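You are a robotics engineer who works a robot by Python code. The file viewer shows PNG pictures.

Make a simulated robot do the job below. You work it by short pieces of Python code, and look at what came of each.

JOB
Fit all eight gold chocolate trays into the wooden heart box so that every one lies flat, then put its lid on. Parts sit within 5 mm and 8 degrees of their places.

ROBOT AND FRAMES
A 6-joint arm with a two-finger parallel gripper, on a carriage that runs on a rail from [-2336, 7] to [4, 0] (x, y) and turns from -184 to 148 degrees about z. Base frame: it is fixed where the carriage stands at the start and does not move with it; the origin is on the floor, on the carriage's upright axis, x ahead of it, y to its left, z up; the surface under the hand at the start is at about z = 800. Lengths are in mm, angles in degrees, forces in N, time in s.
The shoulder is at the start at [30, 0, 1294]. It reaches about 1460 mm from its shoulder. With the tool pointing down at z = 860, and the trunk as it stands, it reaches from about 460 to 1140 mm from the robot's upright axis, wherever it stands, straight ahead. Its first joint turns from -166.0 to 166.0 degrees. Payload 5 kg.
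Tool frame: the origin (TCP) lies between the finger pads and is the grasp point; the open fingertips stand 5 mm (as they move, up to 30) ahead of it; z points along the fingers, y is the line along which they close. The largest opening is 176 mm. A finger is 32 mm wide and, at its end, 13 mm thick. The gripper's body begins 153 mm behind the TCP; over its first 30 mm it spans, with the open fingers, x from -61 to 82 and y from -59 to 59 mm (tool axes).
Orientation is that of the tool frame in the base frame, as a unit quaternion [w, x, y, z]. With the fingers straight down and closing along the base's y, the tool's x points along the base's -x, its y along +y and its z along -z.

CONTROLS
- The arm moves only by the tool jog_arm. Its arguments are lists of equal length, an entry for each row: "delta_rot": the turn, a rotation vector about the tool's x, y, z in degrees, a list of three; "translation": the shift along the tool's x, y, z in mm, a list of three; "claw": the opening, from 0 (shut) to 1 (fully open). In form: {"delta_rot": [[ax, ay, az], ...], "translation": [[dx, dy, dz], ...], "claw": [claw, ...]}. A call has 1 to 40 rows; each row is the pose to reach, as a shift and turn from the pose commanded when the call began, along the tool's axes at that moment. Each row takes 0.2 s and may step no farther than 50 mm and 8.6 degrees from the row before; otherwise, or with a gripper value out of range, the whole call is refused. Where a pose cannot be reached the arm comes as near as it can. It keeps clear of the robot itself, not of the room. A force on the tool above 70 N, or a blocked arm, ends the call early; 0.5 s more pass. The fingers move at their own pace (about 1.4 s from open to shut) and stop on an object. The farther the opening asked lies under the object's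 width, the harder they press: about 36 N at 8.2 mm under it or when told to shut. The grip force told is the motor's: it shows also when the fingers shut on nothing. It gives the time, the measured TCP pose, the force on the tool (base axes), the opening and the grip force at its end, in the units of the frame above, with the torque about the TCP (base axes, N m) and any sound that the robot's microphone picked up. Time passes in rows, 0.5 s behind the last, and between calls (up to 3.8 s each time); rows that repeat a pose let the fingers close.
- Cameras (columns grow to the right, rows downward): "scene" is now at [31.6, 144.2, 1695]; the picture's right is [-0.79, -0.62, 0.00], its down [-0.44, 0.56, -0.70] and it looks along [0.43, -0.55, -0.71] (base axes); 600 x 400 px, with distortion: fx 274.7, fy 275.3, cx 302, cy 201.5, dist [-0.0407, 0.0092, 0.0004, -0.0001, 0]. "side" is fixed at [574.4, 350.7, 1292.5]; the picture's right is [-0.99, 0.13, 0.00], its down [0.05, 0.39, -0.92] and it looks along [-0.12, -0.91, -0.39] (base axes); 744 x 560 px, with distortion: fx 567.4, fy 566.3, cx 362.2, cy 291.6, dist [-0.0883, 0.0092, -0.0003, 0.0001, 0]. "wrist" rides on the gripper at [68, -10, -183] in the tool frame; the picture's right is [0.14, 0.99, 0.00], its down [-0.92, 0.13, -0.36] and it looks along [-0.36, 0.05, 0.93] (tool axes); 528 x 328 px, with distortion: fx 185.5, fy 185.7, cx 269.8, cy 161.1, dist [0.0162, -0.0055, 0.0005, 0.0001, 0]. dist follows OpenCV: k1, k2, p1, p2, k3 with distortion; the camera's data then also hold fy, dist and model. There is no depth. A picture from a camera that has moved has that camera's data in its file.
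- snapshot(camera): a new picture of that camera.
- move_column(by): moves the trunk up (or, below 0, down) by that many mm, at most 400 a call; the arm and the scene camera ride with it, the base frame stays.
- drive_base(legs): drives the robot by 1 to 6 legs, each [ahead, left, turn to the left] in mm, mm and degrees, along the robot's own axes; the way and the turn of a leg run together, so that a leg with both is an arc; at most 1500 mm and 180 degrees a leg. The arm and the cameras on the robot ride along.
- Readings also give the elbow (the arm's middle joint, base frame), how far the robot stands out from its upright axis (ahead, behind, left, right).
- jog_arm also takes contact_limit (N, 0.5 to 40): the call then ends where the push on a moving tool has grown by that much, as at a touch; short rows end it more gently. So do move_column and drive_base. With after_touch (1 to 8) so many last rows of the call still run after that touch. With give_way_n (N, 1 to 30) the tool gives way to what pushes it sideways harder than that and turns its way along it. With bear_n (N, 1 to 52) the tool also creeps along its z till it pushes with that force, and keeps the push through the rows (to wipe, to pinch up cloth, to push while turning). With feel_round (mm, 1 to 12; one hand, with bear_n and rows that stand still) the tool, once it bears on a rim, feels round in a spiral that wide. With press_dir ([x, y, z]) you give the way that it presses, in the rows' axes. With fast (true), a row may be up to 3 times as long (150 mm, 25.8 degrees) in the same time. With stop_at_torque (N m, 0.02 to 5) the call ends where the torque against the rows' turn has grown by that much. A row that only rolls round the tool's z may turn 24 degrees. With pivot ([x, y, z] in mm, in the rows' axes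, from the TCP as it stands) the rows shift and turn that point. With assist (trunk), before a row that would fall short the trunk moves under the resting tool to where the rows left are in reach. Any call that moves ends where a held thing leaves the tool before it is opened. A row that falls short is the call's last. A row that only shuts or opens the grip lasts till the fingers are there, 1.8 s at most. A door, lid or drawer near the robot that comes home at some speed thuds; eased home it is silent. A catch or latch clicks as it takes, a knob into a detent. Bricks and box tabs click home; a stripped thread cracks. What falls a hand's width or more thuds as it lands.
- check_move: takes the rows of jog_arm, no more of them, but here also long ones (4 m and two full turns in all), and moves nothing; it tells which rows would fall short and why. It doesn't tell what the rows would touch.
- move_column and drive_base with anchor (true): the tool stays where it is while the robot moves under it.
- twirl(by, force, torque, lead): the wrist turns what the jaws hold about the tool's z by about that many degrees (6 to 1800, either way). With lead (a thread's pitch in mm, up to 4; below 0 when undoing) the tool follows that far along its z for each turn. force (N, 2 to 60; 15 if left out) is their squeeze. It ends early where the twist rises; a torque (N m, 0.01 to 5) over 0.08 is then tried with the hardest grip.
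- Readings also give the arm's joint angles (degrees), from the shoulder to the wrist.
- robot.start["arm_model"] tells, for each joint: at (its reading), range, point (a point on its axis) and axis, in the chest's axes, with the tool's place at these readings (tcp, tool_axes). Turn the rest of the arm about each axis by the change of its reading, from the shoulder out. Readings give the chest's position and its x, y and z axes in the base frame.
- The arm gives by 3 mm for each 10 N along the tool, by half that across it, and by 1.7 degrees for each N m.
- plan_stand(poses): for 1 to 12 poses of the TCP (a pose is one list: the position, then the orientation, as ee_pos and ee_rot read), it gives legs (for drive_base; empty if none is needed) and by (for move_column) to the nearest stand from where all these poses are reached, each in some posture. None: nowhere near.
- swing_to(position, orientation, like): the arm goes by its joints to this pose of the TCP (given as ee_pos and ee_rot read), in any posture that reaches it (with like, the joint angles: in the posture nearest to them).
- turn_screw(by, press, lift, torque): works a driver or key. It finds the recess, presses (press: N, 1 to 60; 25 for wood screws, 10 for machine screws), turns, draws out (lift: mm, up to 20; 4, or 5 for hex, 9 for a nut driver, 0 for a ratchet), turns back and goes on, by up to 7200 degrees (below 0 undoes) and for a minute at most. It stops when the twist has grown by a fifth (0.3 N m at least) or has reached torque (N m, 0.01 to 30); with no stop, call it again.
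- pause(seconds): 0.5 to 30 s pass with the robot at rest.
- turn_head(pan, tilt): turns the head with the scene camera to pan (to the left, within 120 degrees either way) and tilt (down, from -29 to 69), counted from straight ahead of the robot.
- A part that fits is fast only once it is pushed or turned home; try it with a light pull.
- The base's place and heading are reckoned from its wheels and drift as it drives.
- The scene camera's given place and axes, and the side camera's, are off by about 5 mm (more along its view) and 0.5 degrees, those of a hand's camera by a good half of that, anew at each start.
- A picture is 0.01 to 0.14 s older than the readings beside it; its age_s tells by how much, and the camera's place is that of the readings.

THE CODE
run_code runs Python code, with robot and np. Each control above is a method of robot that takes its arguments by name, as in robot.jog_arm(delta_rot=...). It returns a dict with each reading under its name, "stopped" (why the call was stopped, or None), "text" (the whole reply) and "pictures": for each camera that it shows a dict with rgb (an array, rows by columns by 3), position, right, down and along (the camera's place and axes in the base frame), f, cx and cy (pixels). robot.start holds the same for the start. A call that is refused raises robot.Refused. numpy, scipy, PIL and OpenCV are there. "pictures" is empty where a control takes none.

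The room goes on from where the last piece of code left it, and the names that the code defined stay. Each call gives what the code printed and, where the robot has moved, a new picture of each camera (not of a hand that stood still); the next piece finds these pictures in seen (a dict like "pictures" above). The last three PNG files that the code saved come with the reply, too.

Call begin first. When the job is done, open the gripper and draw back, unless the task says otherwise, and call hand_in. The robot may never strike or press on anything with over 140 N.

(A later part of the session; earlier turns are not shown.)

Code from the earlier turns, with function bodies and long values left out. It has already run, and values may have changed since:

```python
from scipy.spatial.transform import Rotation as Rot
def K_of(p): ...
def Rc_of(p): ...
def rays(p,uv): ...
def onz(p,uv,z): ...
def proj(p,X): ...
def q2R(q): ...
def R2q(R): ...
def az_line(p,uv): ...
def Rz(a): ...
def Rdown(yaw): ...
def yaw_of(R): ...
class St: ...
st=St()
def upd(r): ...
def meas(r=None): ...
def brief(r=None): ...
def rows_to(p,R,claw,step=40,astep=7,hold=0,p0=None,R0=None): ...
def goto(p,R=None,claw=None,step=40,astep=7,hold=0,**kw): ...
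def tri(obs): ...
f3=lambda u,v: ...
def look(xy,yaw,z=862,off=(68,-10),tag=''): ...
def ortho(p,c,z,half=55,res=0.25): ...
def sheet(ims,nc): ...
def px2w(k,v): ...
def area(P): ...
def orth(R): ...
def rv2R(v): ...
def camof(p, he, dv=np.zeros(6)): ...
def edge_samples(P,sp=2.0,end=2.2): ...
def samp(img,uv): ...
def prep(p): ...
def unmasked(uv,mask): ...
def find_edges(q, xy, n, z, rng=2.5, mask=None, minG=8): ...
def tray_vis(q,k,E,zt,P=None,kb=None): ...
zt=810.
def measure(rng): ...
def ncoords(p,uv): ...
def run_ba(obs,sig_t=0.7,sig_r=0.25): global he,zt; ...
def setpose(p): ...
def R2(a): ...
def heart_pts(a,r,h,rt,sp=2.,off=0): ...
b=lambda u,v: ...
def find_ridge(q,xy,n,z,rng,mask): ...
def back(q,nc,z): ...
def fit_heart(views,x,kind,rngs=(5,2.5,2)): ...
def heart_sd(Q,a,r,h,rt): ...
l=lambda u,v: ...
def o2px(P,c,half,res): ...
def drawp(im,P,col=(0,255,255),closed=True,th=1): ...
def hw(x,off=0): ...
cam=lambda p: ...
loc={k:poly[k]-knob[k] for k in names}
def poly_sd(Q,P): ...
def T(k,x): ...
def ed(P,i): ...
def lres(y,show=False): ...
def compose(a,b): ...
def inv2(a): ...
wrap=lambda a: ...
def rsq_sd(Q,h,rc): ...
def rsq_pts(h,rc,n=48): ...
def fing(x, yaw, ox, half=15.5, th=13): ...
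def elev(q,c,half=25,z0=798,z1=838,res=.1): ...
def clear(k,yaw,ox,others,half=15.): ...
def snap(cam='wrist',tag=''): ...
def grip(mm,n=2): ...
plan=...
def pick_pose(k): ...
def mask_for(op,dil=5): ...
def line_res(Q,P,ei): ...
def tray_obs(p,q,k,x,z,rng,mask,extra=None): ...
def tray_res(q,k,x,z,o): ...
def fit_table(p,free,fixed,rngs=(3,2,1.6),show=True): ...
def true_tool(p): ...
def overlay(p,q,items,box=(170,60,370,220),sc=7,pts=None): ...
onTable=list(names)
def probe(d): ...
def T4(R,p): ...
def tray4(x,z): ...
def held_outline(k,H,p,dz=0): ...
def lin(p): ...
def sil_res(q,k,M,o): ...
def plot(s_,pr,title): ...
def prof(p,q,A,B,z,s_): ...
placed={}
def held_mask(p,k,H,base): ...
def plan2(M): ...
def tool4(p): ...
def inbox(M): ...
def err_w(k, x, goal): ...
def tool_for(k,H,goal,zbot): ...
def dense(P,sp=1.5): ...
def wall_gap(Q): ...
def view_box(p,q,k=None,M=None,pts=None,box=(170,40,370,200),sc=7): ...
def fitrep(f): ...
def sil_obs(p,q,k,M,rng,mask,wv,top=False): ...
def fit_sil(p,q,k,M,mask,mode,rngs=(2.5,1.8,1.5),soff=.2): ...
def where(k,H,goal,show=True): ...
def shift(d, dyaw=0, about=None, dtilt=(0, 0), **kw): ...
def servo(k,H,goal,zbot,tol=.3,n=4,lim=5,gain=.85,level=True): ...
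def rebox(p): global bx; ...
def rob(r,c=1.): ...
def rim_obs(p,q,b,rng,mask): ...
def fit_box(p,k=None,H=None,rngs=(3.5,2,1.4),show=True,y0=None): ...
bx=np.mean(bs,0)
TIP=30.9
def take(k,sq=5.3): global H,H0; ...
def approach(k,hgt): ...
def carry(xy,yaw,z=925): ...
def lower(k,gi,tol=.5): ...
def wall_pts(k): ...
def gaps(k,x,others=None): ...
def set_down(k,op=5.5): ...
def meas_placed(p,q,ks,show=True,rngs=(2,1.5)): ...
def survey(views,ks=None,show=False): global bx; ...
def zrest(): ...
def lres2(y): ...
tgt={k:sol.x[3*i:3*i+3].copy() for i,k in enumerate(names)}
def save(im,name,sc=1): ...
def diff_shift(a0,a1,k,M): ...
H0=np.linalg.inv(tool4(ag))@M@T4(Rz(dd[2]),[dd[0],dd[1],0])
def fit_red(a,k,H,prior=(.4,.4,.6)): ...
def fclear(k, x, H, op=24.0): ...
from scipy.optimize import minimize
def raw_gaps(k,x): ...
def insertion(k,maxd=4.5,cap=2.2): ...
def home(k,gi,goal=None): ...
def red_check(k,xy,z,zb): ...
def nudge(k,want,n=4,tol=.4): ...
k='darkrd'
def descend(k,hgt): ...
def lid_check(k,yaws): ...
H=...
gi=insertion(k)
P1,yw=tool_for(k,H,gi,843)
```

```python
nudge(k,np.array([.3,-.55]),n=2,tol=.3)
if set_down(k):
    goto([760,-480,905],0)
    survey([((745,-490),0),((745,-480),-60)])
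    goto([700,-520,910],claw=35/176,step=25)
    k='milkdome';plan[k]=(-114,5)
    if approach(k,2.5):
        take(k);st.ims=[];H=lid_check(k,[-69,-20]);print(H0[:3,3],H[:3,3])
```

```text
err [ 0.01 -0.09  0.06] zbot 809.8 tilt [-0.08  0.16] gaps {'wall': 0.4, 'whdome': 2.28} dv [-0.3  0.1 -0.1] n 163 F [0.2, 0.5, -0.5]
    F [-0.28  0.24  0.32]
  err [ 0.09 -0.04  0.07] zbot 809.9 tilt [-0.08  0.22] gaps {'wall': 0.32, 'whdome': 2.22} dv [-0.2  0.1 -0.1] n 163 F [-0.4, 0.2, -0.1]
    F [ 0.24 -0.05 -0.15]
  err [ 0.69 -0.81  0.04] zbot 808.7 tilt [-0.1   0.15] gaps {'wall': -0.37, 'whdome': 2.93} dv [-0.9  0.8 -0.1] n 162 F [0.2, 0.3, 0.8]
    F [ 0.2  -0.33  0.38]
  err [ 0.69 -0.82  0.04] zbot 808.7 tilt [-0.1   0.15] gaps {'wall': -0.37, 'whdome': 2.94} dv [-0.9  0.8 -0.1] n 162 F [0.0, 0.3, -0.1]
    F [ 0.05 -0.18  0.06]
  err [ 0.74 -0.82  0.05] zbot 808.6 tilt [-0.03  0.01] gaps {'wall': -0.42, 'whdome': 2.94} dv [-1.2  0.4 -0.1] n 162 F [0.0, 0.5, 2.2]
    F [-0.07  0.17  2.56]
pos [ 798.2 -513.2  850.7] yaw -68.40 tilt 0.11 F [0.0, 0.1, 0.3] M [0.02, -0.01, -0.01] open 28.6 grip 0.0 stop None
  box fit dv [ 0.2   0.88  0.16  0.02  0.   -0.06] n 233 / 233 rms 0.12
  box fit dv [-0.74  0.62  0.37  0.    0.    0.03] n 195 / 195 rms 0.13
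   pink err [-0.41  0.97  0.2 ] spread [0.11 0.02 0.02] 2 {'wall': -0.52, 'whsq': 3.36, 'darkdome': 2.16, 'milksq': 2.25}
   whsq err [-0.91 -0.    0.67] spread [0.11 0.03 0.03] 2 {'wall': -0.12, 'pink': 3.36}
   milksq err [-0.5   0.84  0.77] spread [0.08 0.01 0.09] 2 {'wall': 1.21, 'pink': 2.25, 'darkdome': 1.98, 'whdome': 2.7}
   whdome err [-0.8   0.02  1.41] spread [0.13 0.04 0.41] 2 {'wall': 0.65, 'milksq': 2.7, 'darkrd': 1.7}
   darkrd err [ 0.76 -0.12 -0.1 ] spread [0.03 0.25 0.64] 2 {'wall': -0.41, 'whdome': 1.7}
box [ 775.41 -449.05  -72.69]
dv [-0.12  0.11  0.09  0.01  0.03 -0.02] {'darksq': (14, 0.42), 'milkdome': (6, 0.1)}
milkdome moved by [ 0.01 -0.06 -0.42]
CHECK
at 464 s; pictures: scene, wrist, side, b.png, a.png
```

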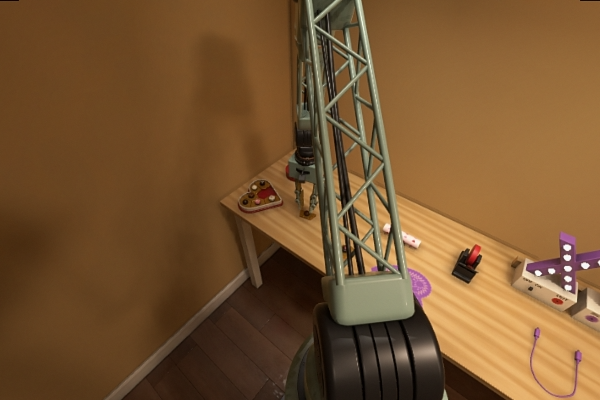

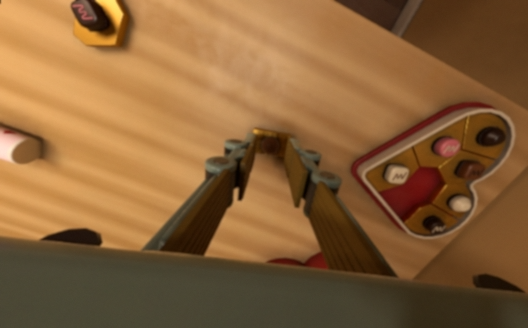

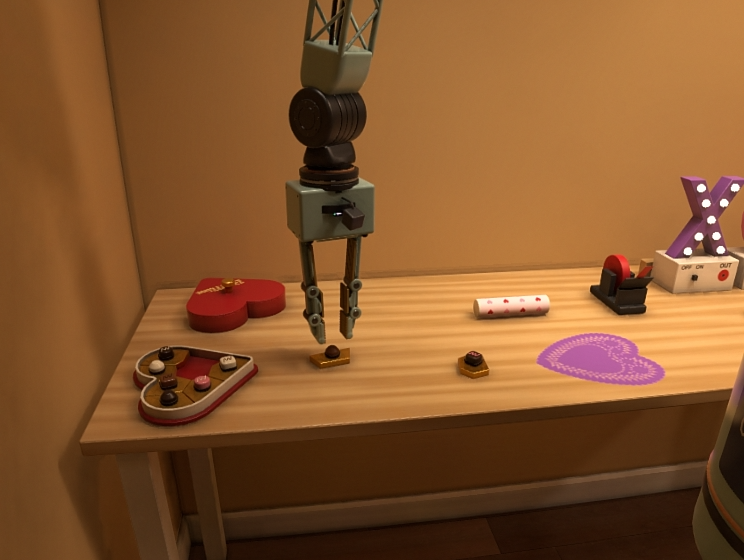

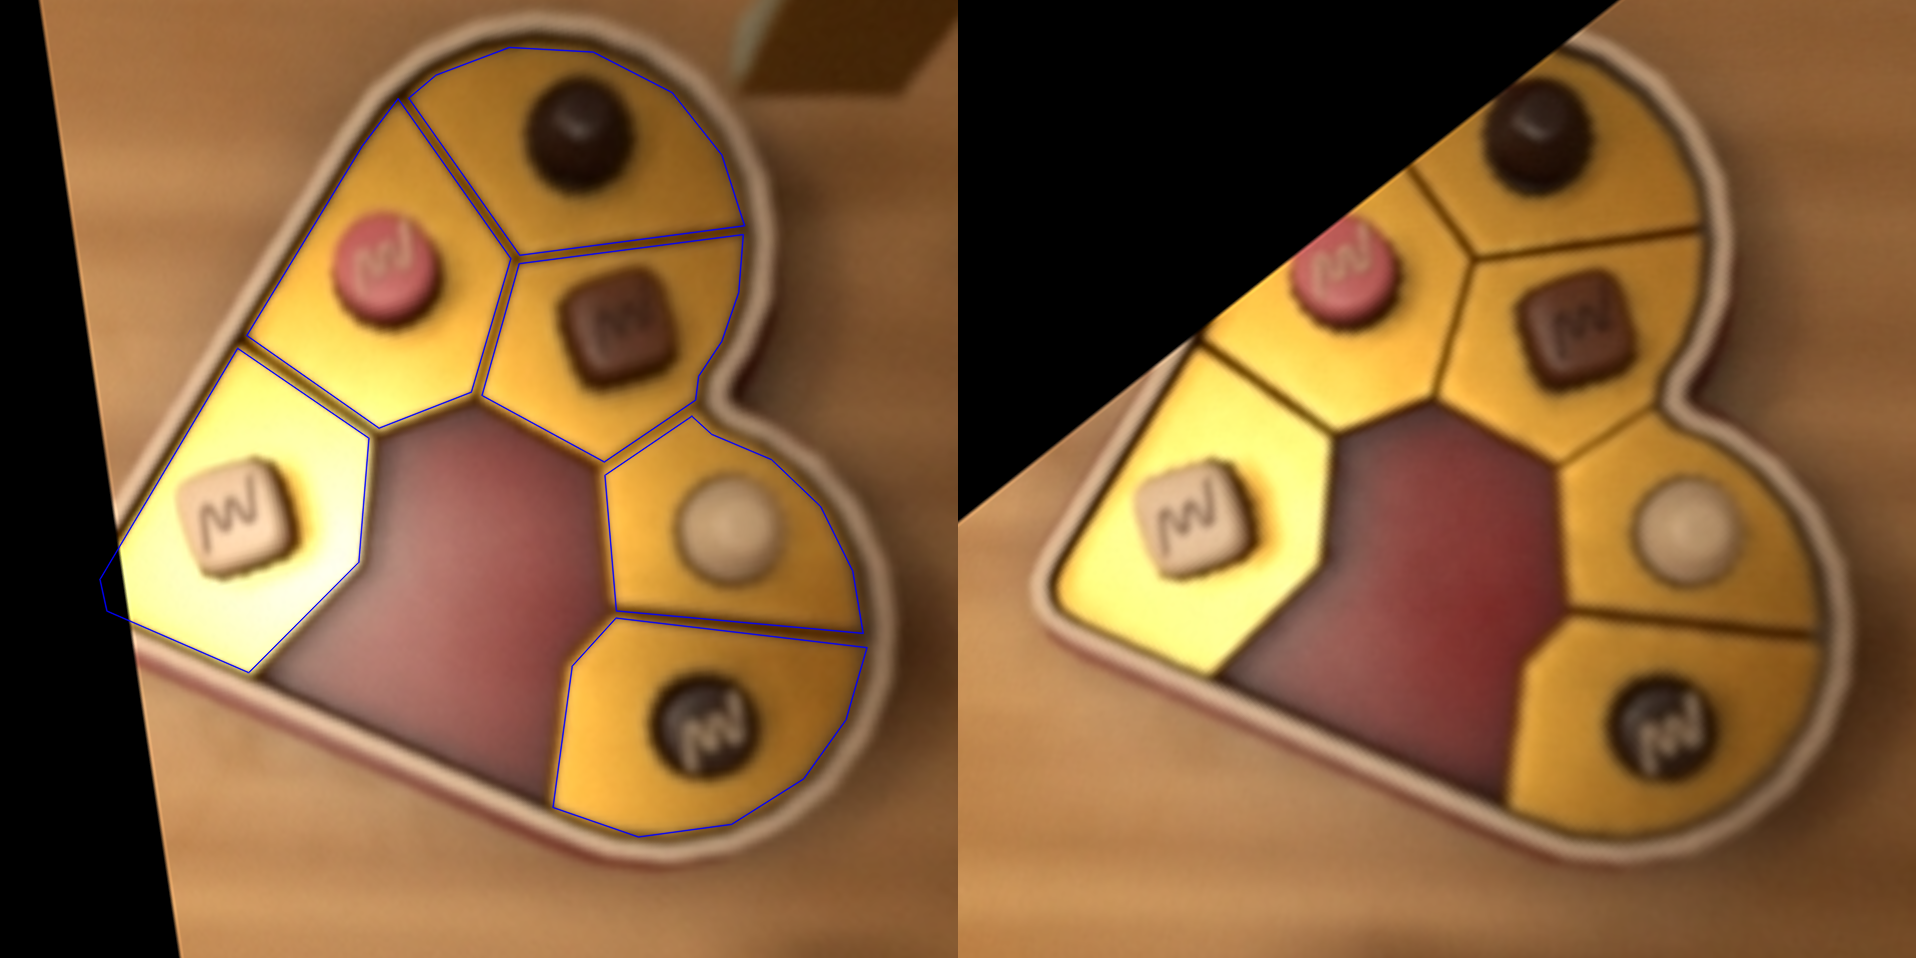

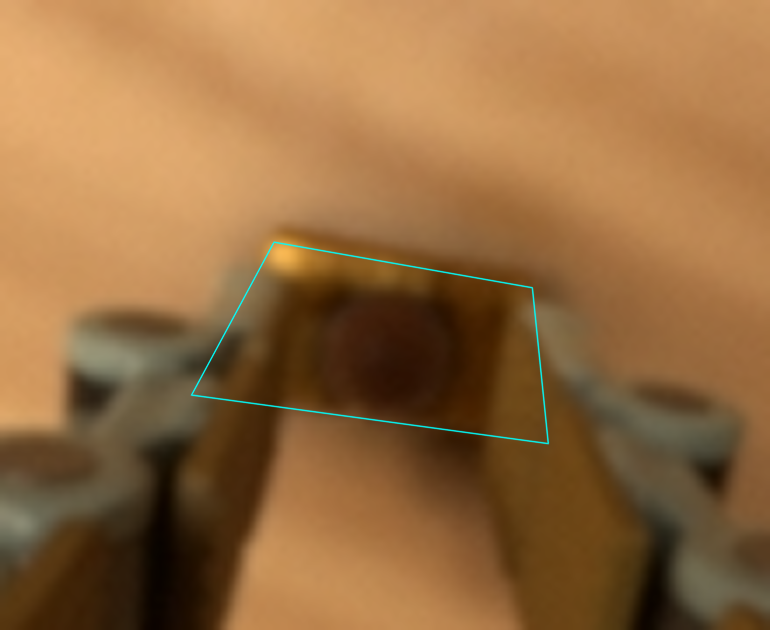

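```python
if descend(k,2.5):
    take(k);st.ims=[];H=lid_check(k,[-69,-20]);print(H0[:3,3],H[:3,3])
```

```text
dv [-0.07  0.1   0.05  0.01  0.01 -0.02] {'darksq': (12, 0.25), 'milkdome': (6, 0.27)}
  at [-0.09 -1.09] tips above tray 10.2 rot err [-0.08 -0.22  0.06] None
  at [ 0.63 -0.93] tips above tray 2.7 rot err [-0.08 -0.13  0.03] None
  at [-0.09  0.98] tips above tray 3.2 rot err [-0.12 -0.2   0.18] None
  at [-0.34 -0.16] tips above tray 1.6 rot err [-0.05  0.48  0.03] None
pos [ 515.9 -497.8  841.8] yaw -75.05 tilt 0.49 F [-0.1, 0.2, 0.1] M [0.02, -0.02, 0.01] open 23.6 grip 18.7 stop None
  shift on closing [ 0.76 -0.24  0.07]
  in hand [-5.37  1.06 32.24]
pos [ 516.3 -497.7  924. ] yaw -75.05 tilt 0.57 F [0.5, -0.4, -0.5] M [0.02, 0.0, 0.02] open 23.6 grip 18.4 stop None
  red fit [-0.31  0.6  -0.07  0.6 ] n 15 rms 0.16
  red fit [-0.46  0.88 -0.07  0.68] n 16 rms 0.12
[-5.37238509  1.05702883 32.23502417] [-4.56115325  0.87307688 32.23767792]
at 480 s; pictures: scene, wrist, side, a.png, c.png
```

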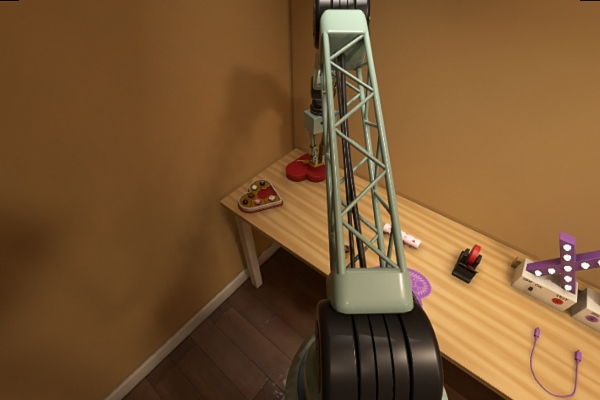

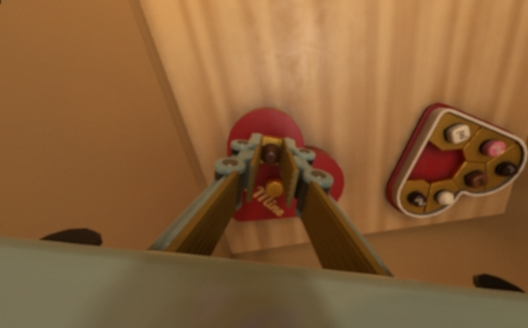

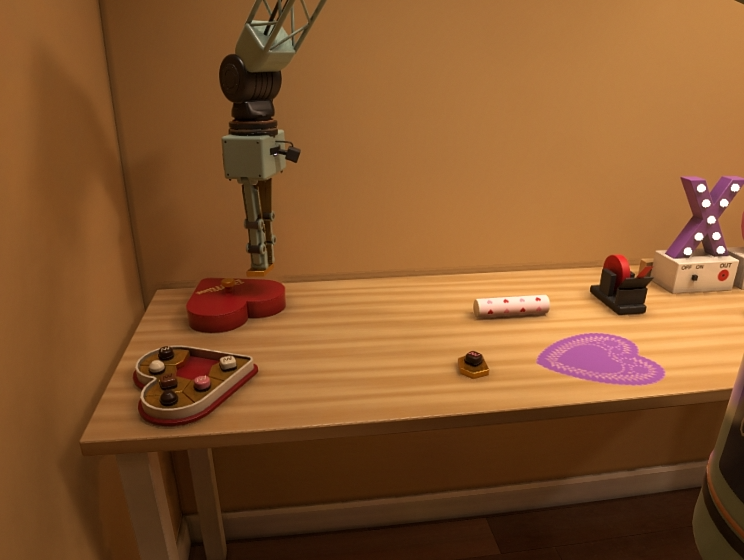

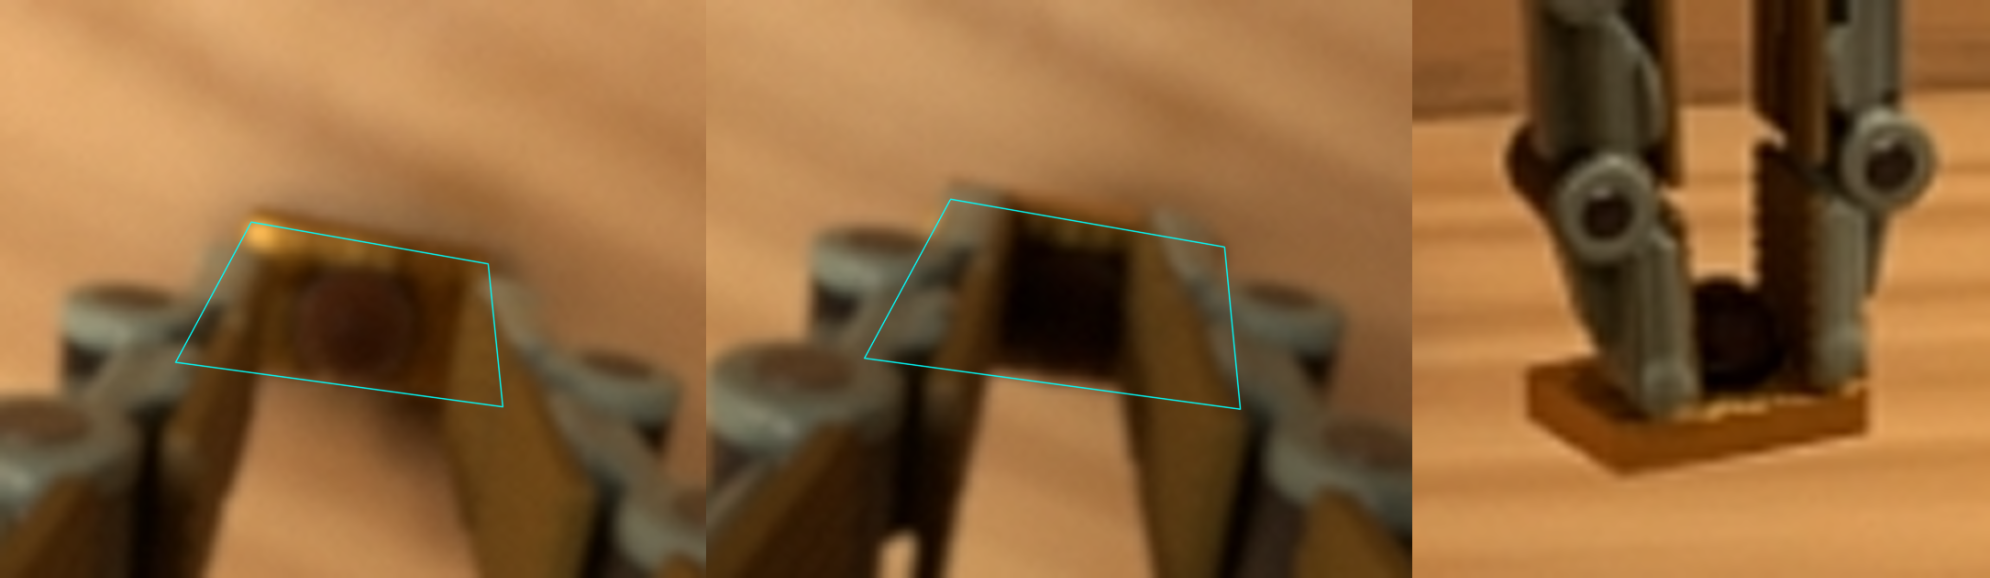

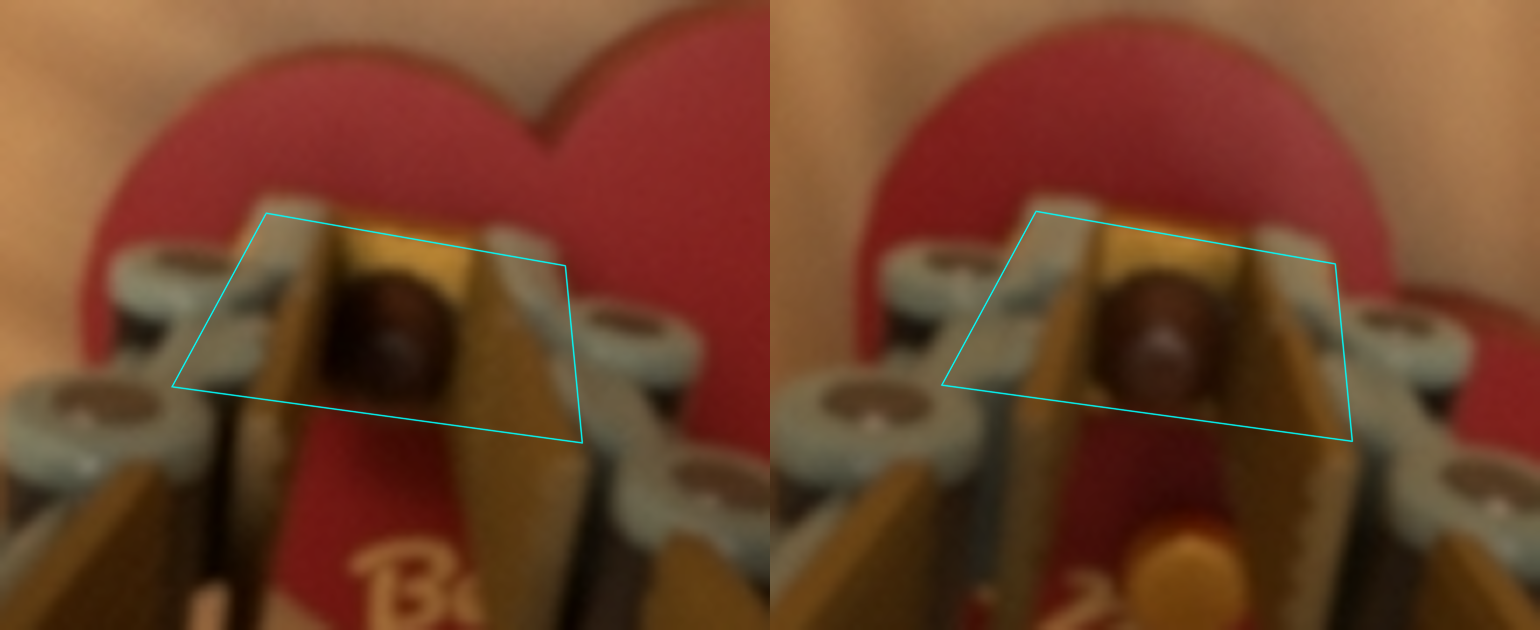

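```python
H[0,3]=-5.0;H[1,3]=-.15
placed['whsq']=tgt['whsq']+np.r_[R2(-bx[2])@[-.9,-.45],.5];placed['darkrd']=tgt['darkrd']+np.r_[R2(-bx[2])@[.75,-.5],0]
gi=insertion(k);print((gi-tgt[k]).round(2),gaps(k,gi),raw_gaps(k,gi).round(2),'fingers',fclear(k,gi,H),'target',gaps(k,tgt[k]),fclear(k,tgt[k],H,29))
P1,yw=tool_for(k,H,gi,843);carry(P1[:2],yw)
if lower(k,gi,tol=.7): home(k,gi);nudge(k,np.array([-.3,-.6]),n=2)
save(view_box(st.a,st.q,k,st.M,box=(180,50,370,190)),'a.png')
```

```text
[-0.57  1.02 -0.05] {'wall': 2.01, 'whsq': 2.52, 'darkrd': 2.52} [ 1.71  1.72 16.99  1.72] fingers {'wall': 6.0} target {'wall': 0.88, 'whsq': 2.58, 'darkrd': 3.18} {'wall': 4.9}
  err [ 0.31 -1.34  0.18] zbot 843.1 tilt [-0.39 -0.67] gaps {'wall': 0.8, 'whsq': 3.78, 'darkrd': 1.96} dv [-0.2 -0.8 -0. ] n 165 F [0.4, 0.4, -0.3]
  err [-0.12  1.13  0.24] zbot 829.3 tilt [-0.34 -0.61] gaps {'wall': 2.86, 'whsq': 1.75, 'darkrd': 2.69} dv [ 0.1 -0.6 -0. ] n 160 F [-0.4, -0.2, 0.8]
  err [ 0.18 -0.58 -0.23] zbot 829.2 tilt [ 0.01 -0.16] gaps {'wall': 1.42, 'whsq': 2.95, 'darkrd': 2.23} dv [ 0.7 -0.1  0.1] n 160 F [0.4, -0.6, -0.6]
  err [ 0.06 -0.29 -0.31] zbot 820.7 tilt [ 0.02 -0.29] gaps {'wall': 1.6, 'whsq': 2.62, 'darkrd': 2.38} dv [ 0.  -0.1  0. ] n 168 F [-0.3, -0.4, 0.1]
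  err [ 0.27 -0.7  -0.29] zbot 811.2 tilt [ 0.06 -0.21] gaps {'wall': 1.32, 'whsq': 3.07, 'darkrd': 2.12} dv [-0.2 -1.  -0. ] n 160 F [-0.6, -0.3, -0.4]
  err [ 0.8  -0.15 -0.32] zbot 811.1 tilt [ 0.06 -0.21] gaps {'wall': 1.32, 'whsq': 3.08, 'darkrd': 2.11} dv [-0.2 -1.  -0. ] n 161 F [-0.6, -0.3, -0.4]
  err [-0.52 -0.01 -0.3 ] zbot 810.2 tilt [ 0.04 -0.17] gaps {'wall': 0.93, 'whsq': 2.05, 'darkrd': 3.44} dv [ 0.2 -1.   0. ] n 157 F [-0.6, 0.2, -0.6]
  err [-0.25  0.28 -0.32] zbot 810.2 tilt [ 0.04 -0.17] gaps {'wall': 0.92, 'whsq': 2.05, 'darkrd': 3.44} dv [ 0.2 -1.   0. ] n 157 F [-0.6, 0.2, -0.6]
  err [-0.25  0.28 -0.32] zbot 810.2 tilt [ 0.04 -0.17] gaps {'wall': 0.92, 'whsq': 2.05, 'darkrd': 3.45} dv [ 0.2 -1.   0. ] n 158 F [-0.6, 0.2, -0.6]
    F [ 0.16 -0.18 -0.08]
  err [ 0.38 -0.48  0.18] zbot 810.1 tilt [ 0.04 -0.21] gaps {'wall': 0.5, 'whsq': 3.27, 'darkrd': 2.67} dv [ 0.1 -0.7  0.1] n 156 F [0.2, -0.9, -0.1]
    F [-0.26 -0.08 -0.28]
at 495 s; pictures: scene, wrist, side, a.png
```

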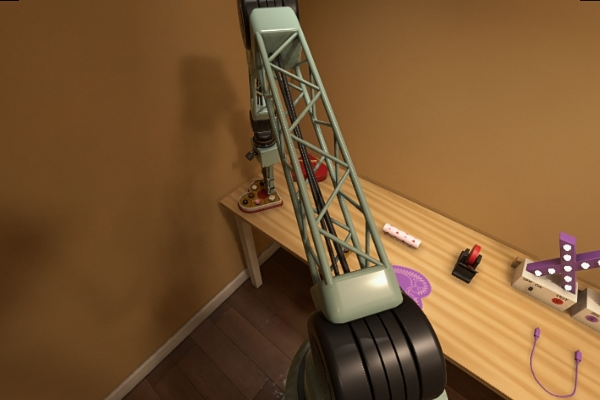

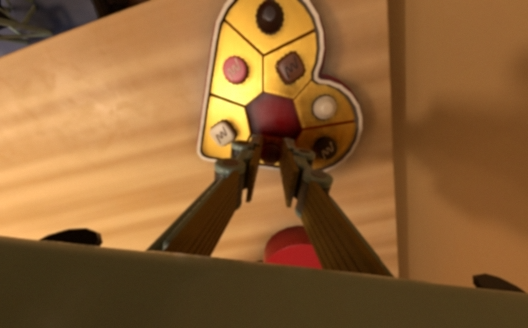

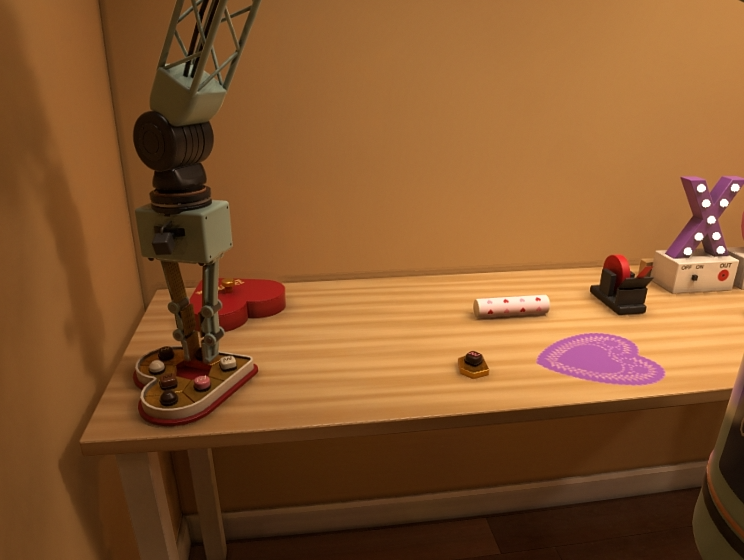

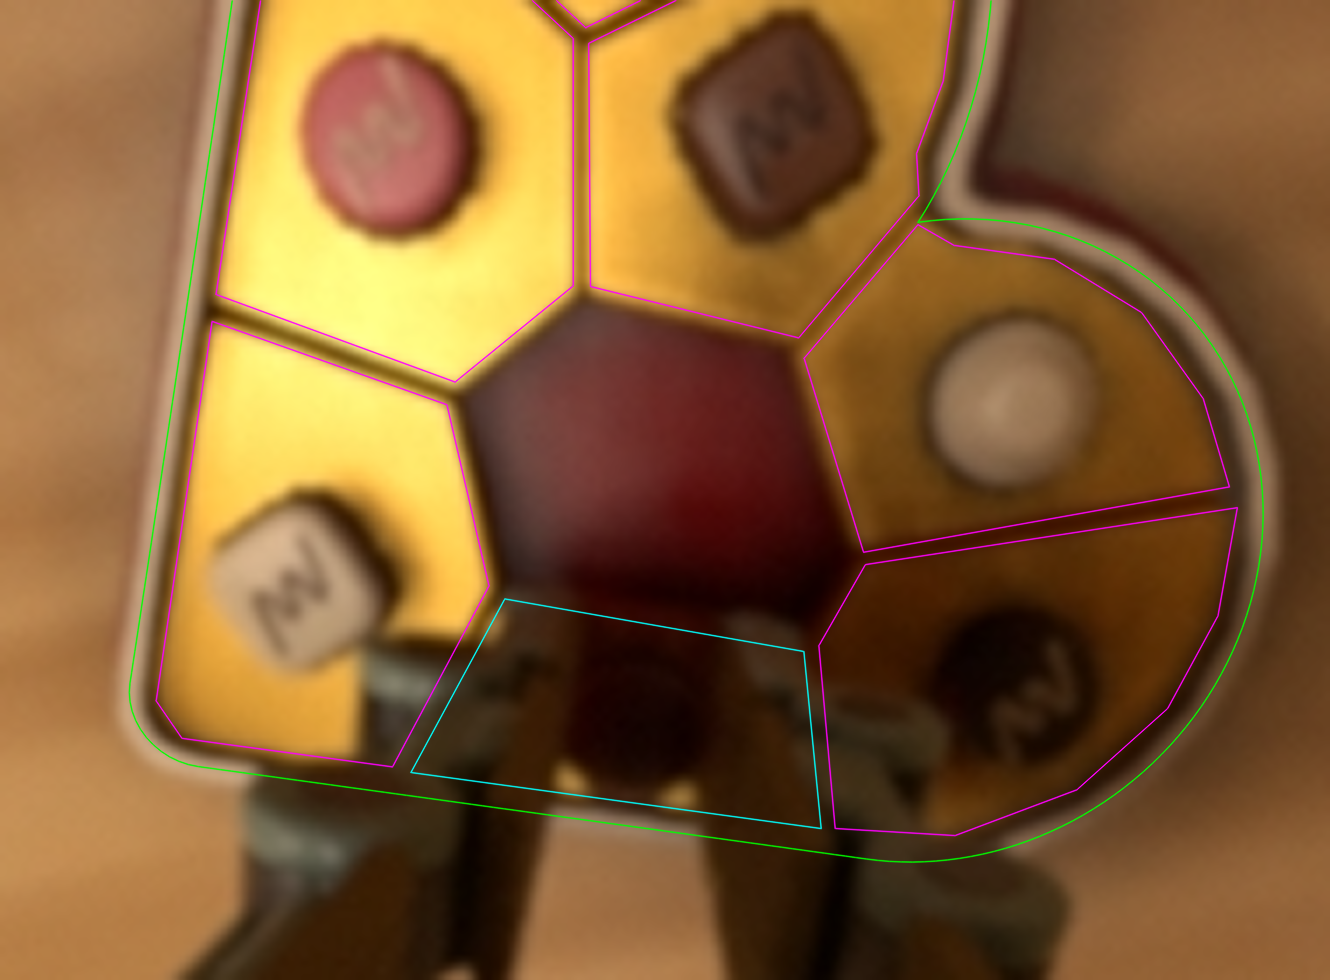

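```python
nudge(k,np.array([-.3,-.9]),n=2)
if set_down(k):
    goto([750,-480,905],0)
    survey([((747,-470),0),((750,-470),-60),((750,-470),-20)])
    goto([700,-500,910],claw=35/176,step=25)
    k='darksq';print(gaps(k,tgt[k]))
    best=minimize(lambda d:-min(v for n_,v in gaps(k,tgt[k]+d).items() if n_!='wall')+.01*abs(d).sum(),[.1,.1,.1],method='Nelder-Mead',options=dict(initial_simplex=np.vstack([np.zeros(3),np.eye(3)])))
    gi=tgt[k]+best.x;print(best.x.round(2),gaps(k,gi))
```

```text
err [ 0.39 -0.5   0.18] zbot 810.2 tilt [ 0.04 -0.21] gaps {'wall': 0.49, 'whsq': 3.29, 'darkrd': 2.65} dv [ 0.1 -0.7  0.1] n 156 F [0.1, -0.1, 0.4]
    F [-0.07  0.12 -0.39]
  err [-0.37 -1.1   0.18] zbot 810.0 tilt [ 0.07 -0.19] gaps {'wall': -0.38, 'whsq': 3.18, 'darkrd': 3.33} dv [ 0.3 -0.9  0. ] n 158 F [0.4, -0.2, -0.1]
  err [-0.4  -1.09  0.17] zbot 809.2 tilt [ 0.02 -0.2 ] gaps {'wall': -0.37, 'whsq': 3.15, 'darkrd': 3.36} dv [ 1.  -0.5  0. ] n 155 F [-0.3, -0.4, 0.1]
    F [ 0.04 -0.15  0.23]
  err [-0.94 -0.42  0.19] zbot 809.2 tilt [ 0.02 -0.19] gaps {'wall': 0.01, 'whsq': 2.31, 'darkrd': 3.97} dv [-0.  -1.1  0.1] n 159 F [0.9, -1.1, 2.3]
    F [ 0.62 -0.61  2.12]
pos [ 737.1 -502.1  850.9] yaw -113.83 tilt 0.34 F [0.1, 0.4, 0.0] M [0.01, 0.03, 0.05] open 29.1 grip 0.0 stop None
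  box fit dv [-0.3  -0.48 -0.16 -0.   -0.01 -0.08] n 215 / 215 rms 0.14
  box fit dv [ 0.22 -1.12 -0.84 -0.03 -0.01 -0.13] n 197 / 197 rms 0.15
  box fit dv [-0.57  0.12 -0.78 -0.01 -0.02  0.04] n 222 / 222 rms 0.14
   pink err [-0.37  0.96 -0.  ] spread [0.04 0.19 0.72] 3 {'wall': -0.38, 'whsq': 3.56, 'darkdome': 2.02, 'milksq': 2.13}
   whsq err [-1.08  0.01 -0.23] spread [0.1  0.11 0.1 ] 3 {'wall': -0.31, 'pink': 3.56, 'milkdome': 1.83}
   milksq err [-0.53  0.9   0.72] spread [0.03 0.06 0.2 ] 3 {'wall': 1.22, 'pink': 2.13, 'darkdome': 1.89, 'whdome': 2.21}
   whdome err [-1.11  0.46  1.56] spread [0.9  0.26 0.64] 3 {'wall': 0.91, 'milksq': 2.21, 'darkrd': 1.84}
   darkrd err [ 0.8  -0.23 -0.96] spread [0.24 0.15 0.26] 3 {'wall': -0.79, 'whdome': 1.84, 'milkdome': 4.17}
   milkdome err [-1.47  0.16  0.26] spread [0.11 0.07 0.2 ] 3 {'wall': 0.29, 'whsq': 1.83, 'darkrd': 4.17}
box [ 775.57 -448.58  -72.63]
{'wall': 35.08, 'pink': 3.32, 'whsq': 3.47, 'milksq': 2.69, 'whdome': 0.91, 'darkrd': 2.99, 'milkdome': 2.86}
[-0.31 -1.25 -0.  ] {'wall': 34.49, 'pink': 2.93, 'whsq': 2.2, 'milksq': 3.38, 'whdome': 2.2, 'darkrd': 3.88, 'milkdome': 2.23}
at 515 s; pictures: scene, wrist, side, b.png
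```

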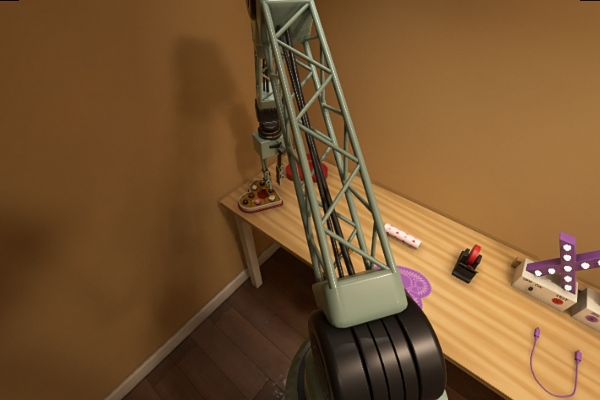

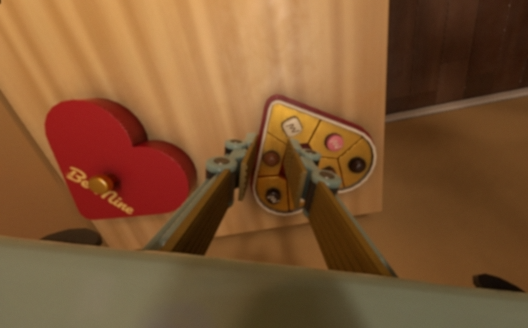

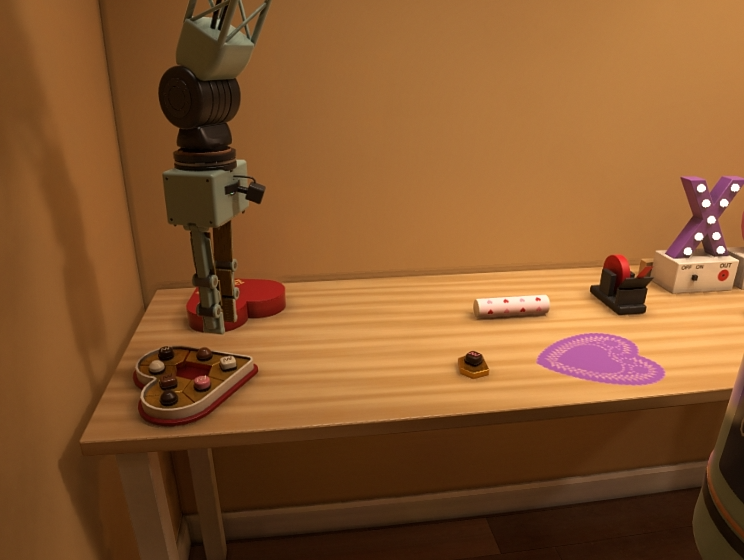

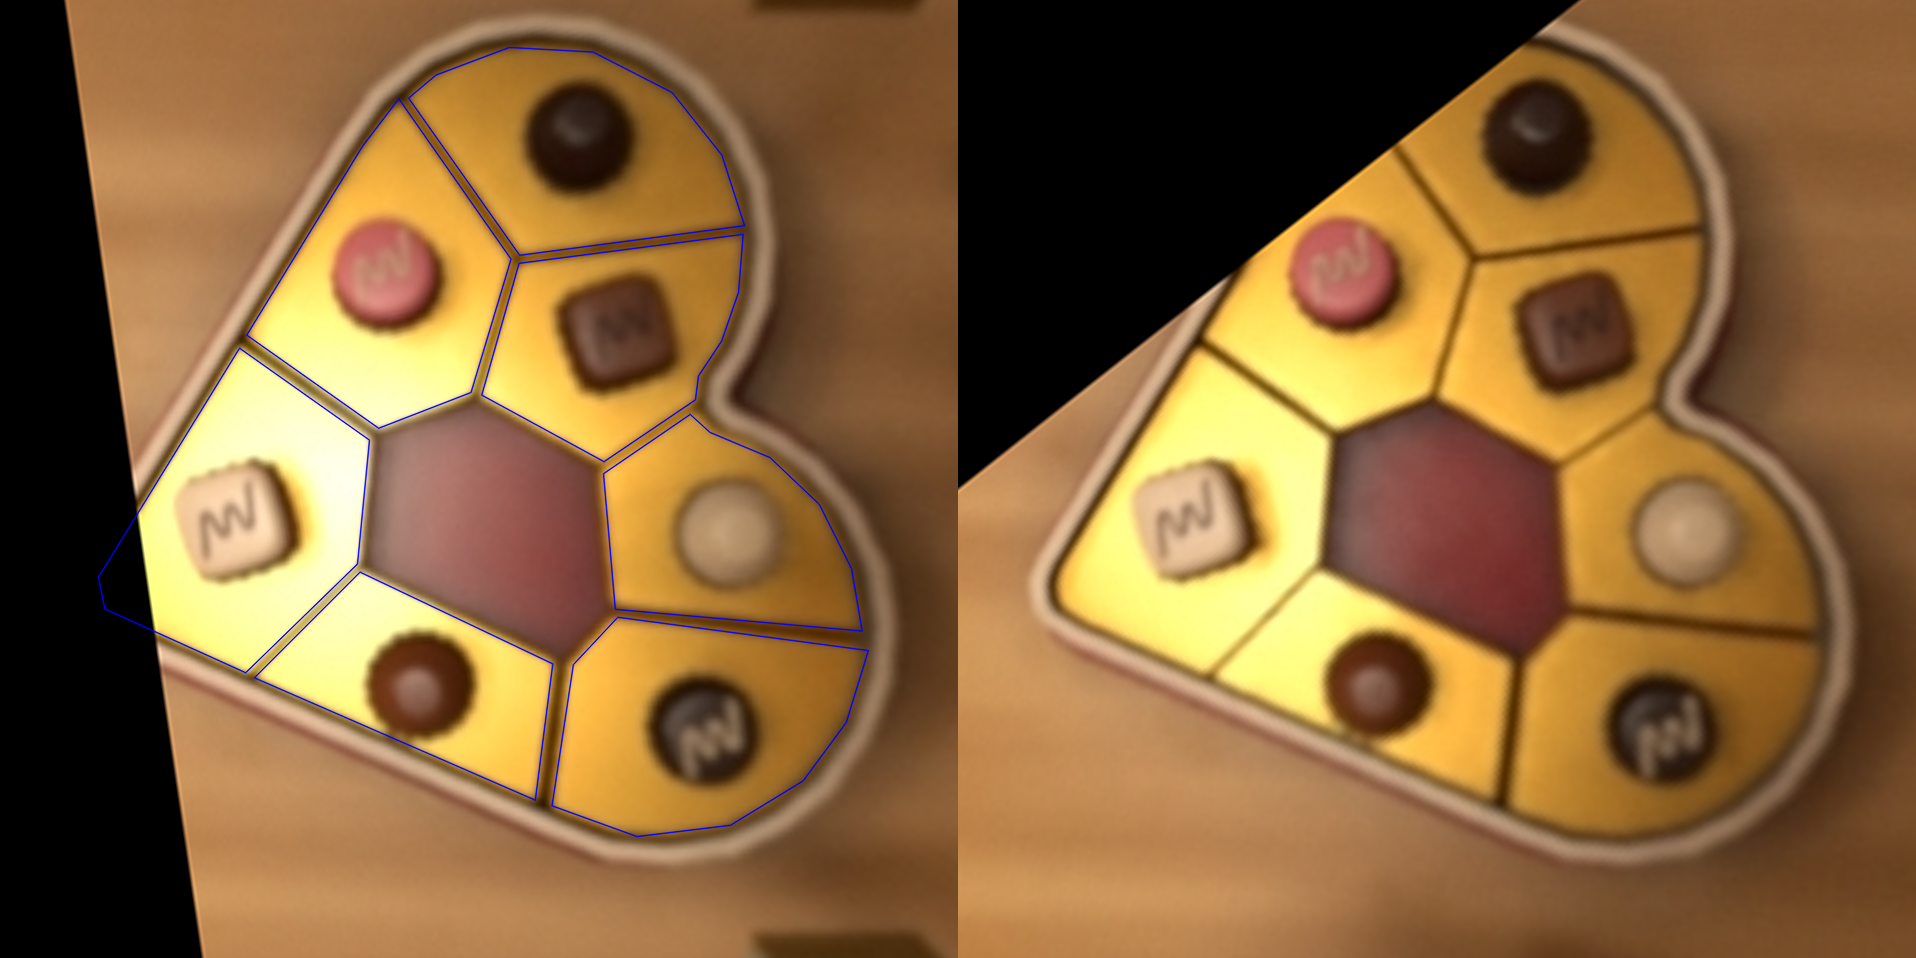

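```python
plan[k]=(-72.9,1.5)
ok=approach(k,7.5)
if ok:
    take(k);st.ims=[];H=lid_check(k,[-73,-30]);print(H0[:3,3],H[:3,3])
```

```text
dv [ 0. -0. -0. -0. -0. -0.] {'darksq': (23, 0.29)}
darksq moved by [-0.24  0.66  1.08]
  at [-0.45 -0.93] tips above tray 15.1 rot err [-0.02 -0.26 -0.33] None
  at [0.7  0.68] tips above tray 6.7 rot err [-0.34  0.15  0.25] None
  at [-0.57  0.63] tips above tray 6.6 rot err [0.39 0.1  0.25] None
  at [ 0.24 -1.28] tips above tray 8.1 rot err [-0.33  0.13 -0.25] None
pos [ 285.6 -445.1  847.8] yaw -142.55 tilt 0.32 F [0.4, -0.8, 0.7] M [0.01, -0.03, 0.0] open 23.5 grip 19.2 stop None
  shift on closing [ 0.68 -0.66 -0.09]
  in hand [-0.61 -0.42 38.87]
pos [ 285.6 -443.3  923.9] yaw -142.55 tilt 0.26 F [0.0, 0.1, 0.4] M [-0.05, -0.01, 0.0] open 23.5 grip 19.1 stop None
  red fit [-0.18 -0.28 -0.2   0.51] n 57 rms 0.30
  red fit [-0.17 -0.25 -0.43  0.56] n 57 rms 0.23
[-0.60860908 -0.41668371 38.87214986] [-0.90476252 -0.31368261 38.87408674]
at 538 s; pictures: scene, wrist, side, a.png, c.png
```

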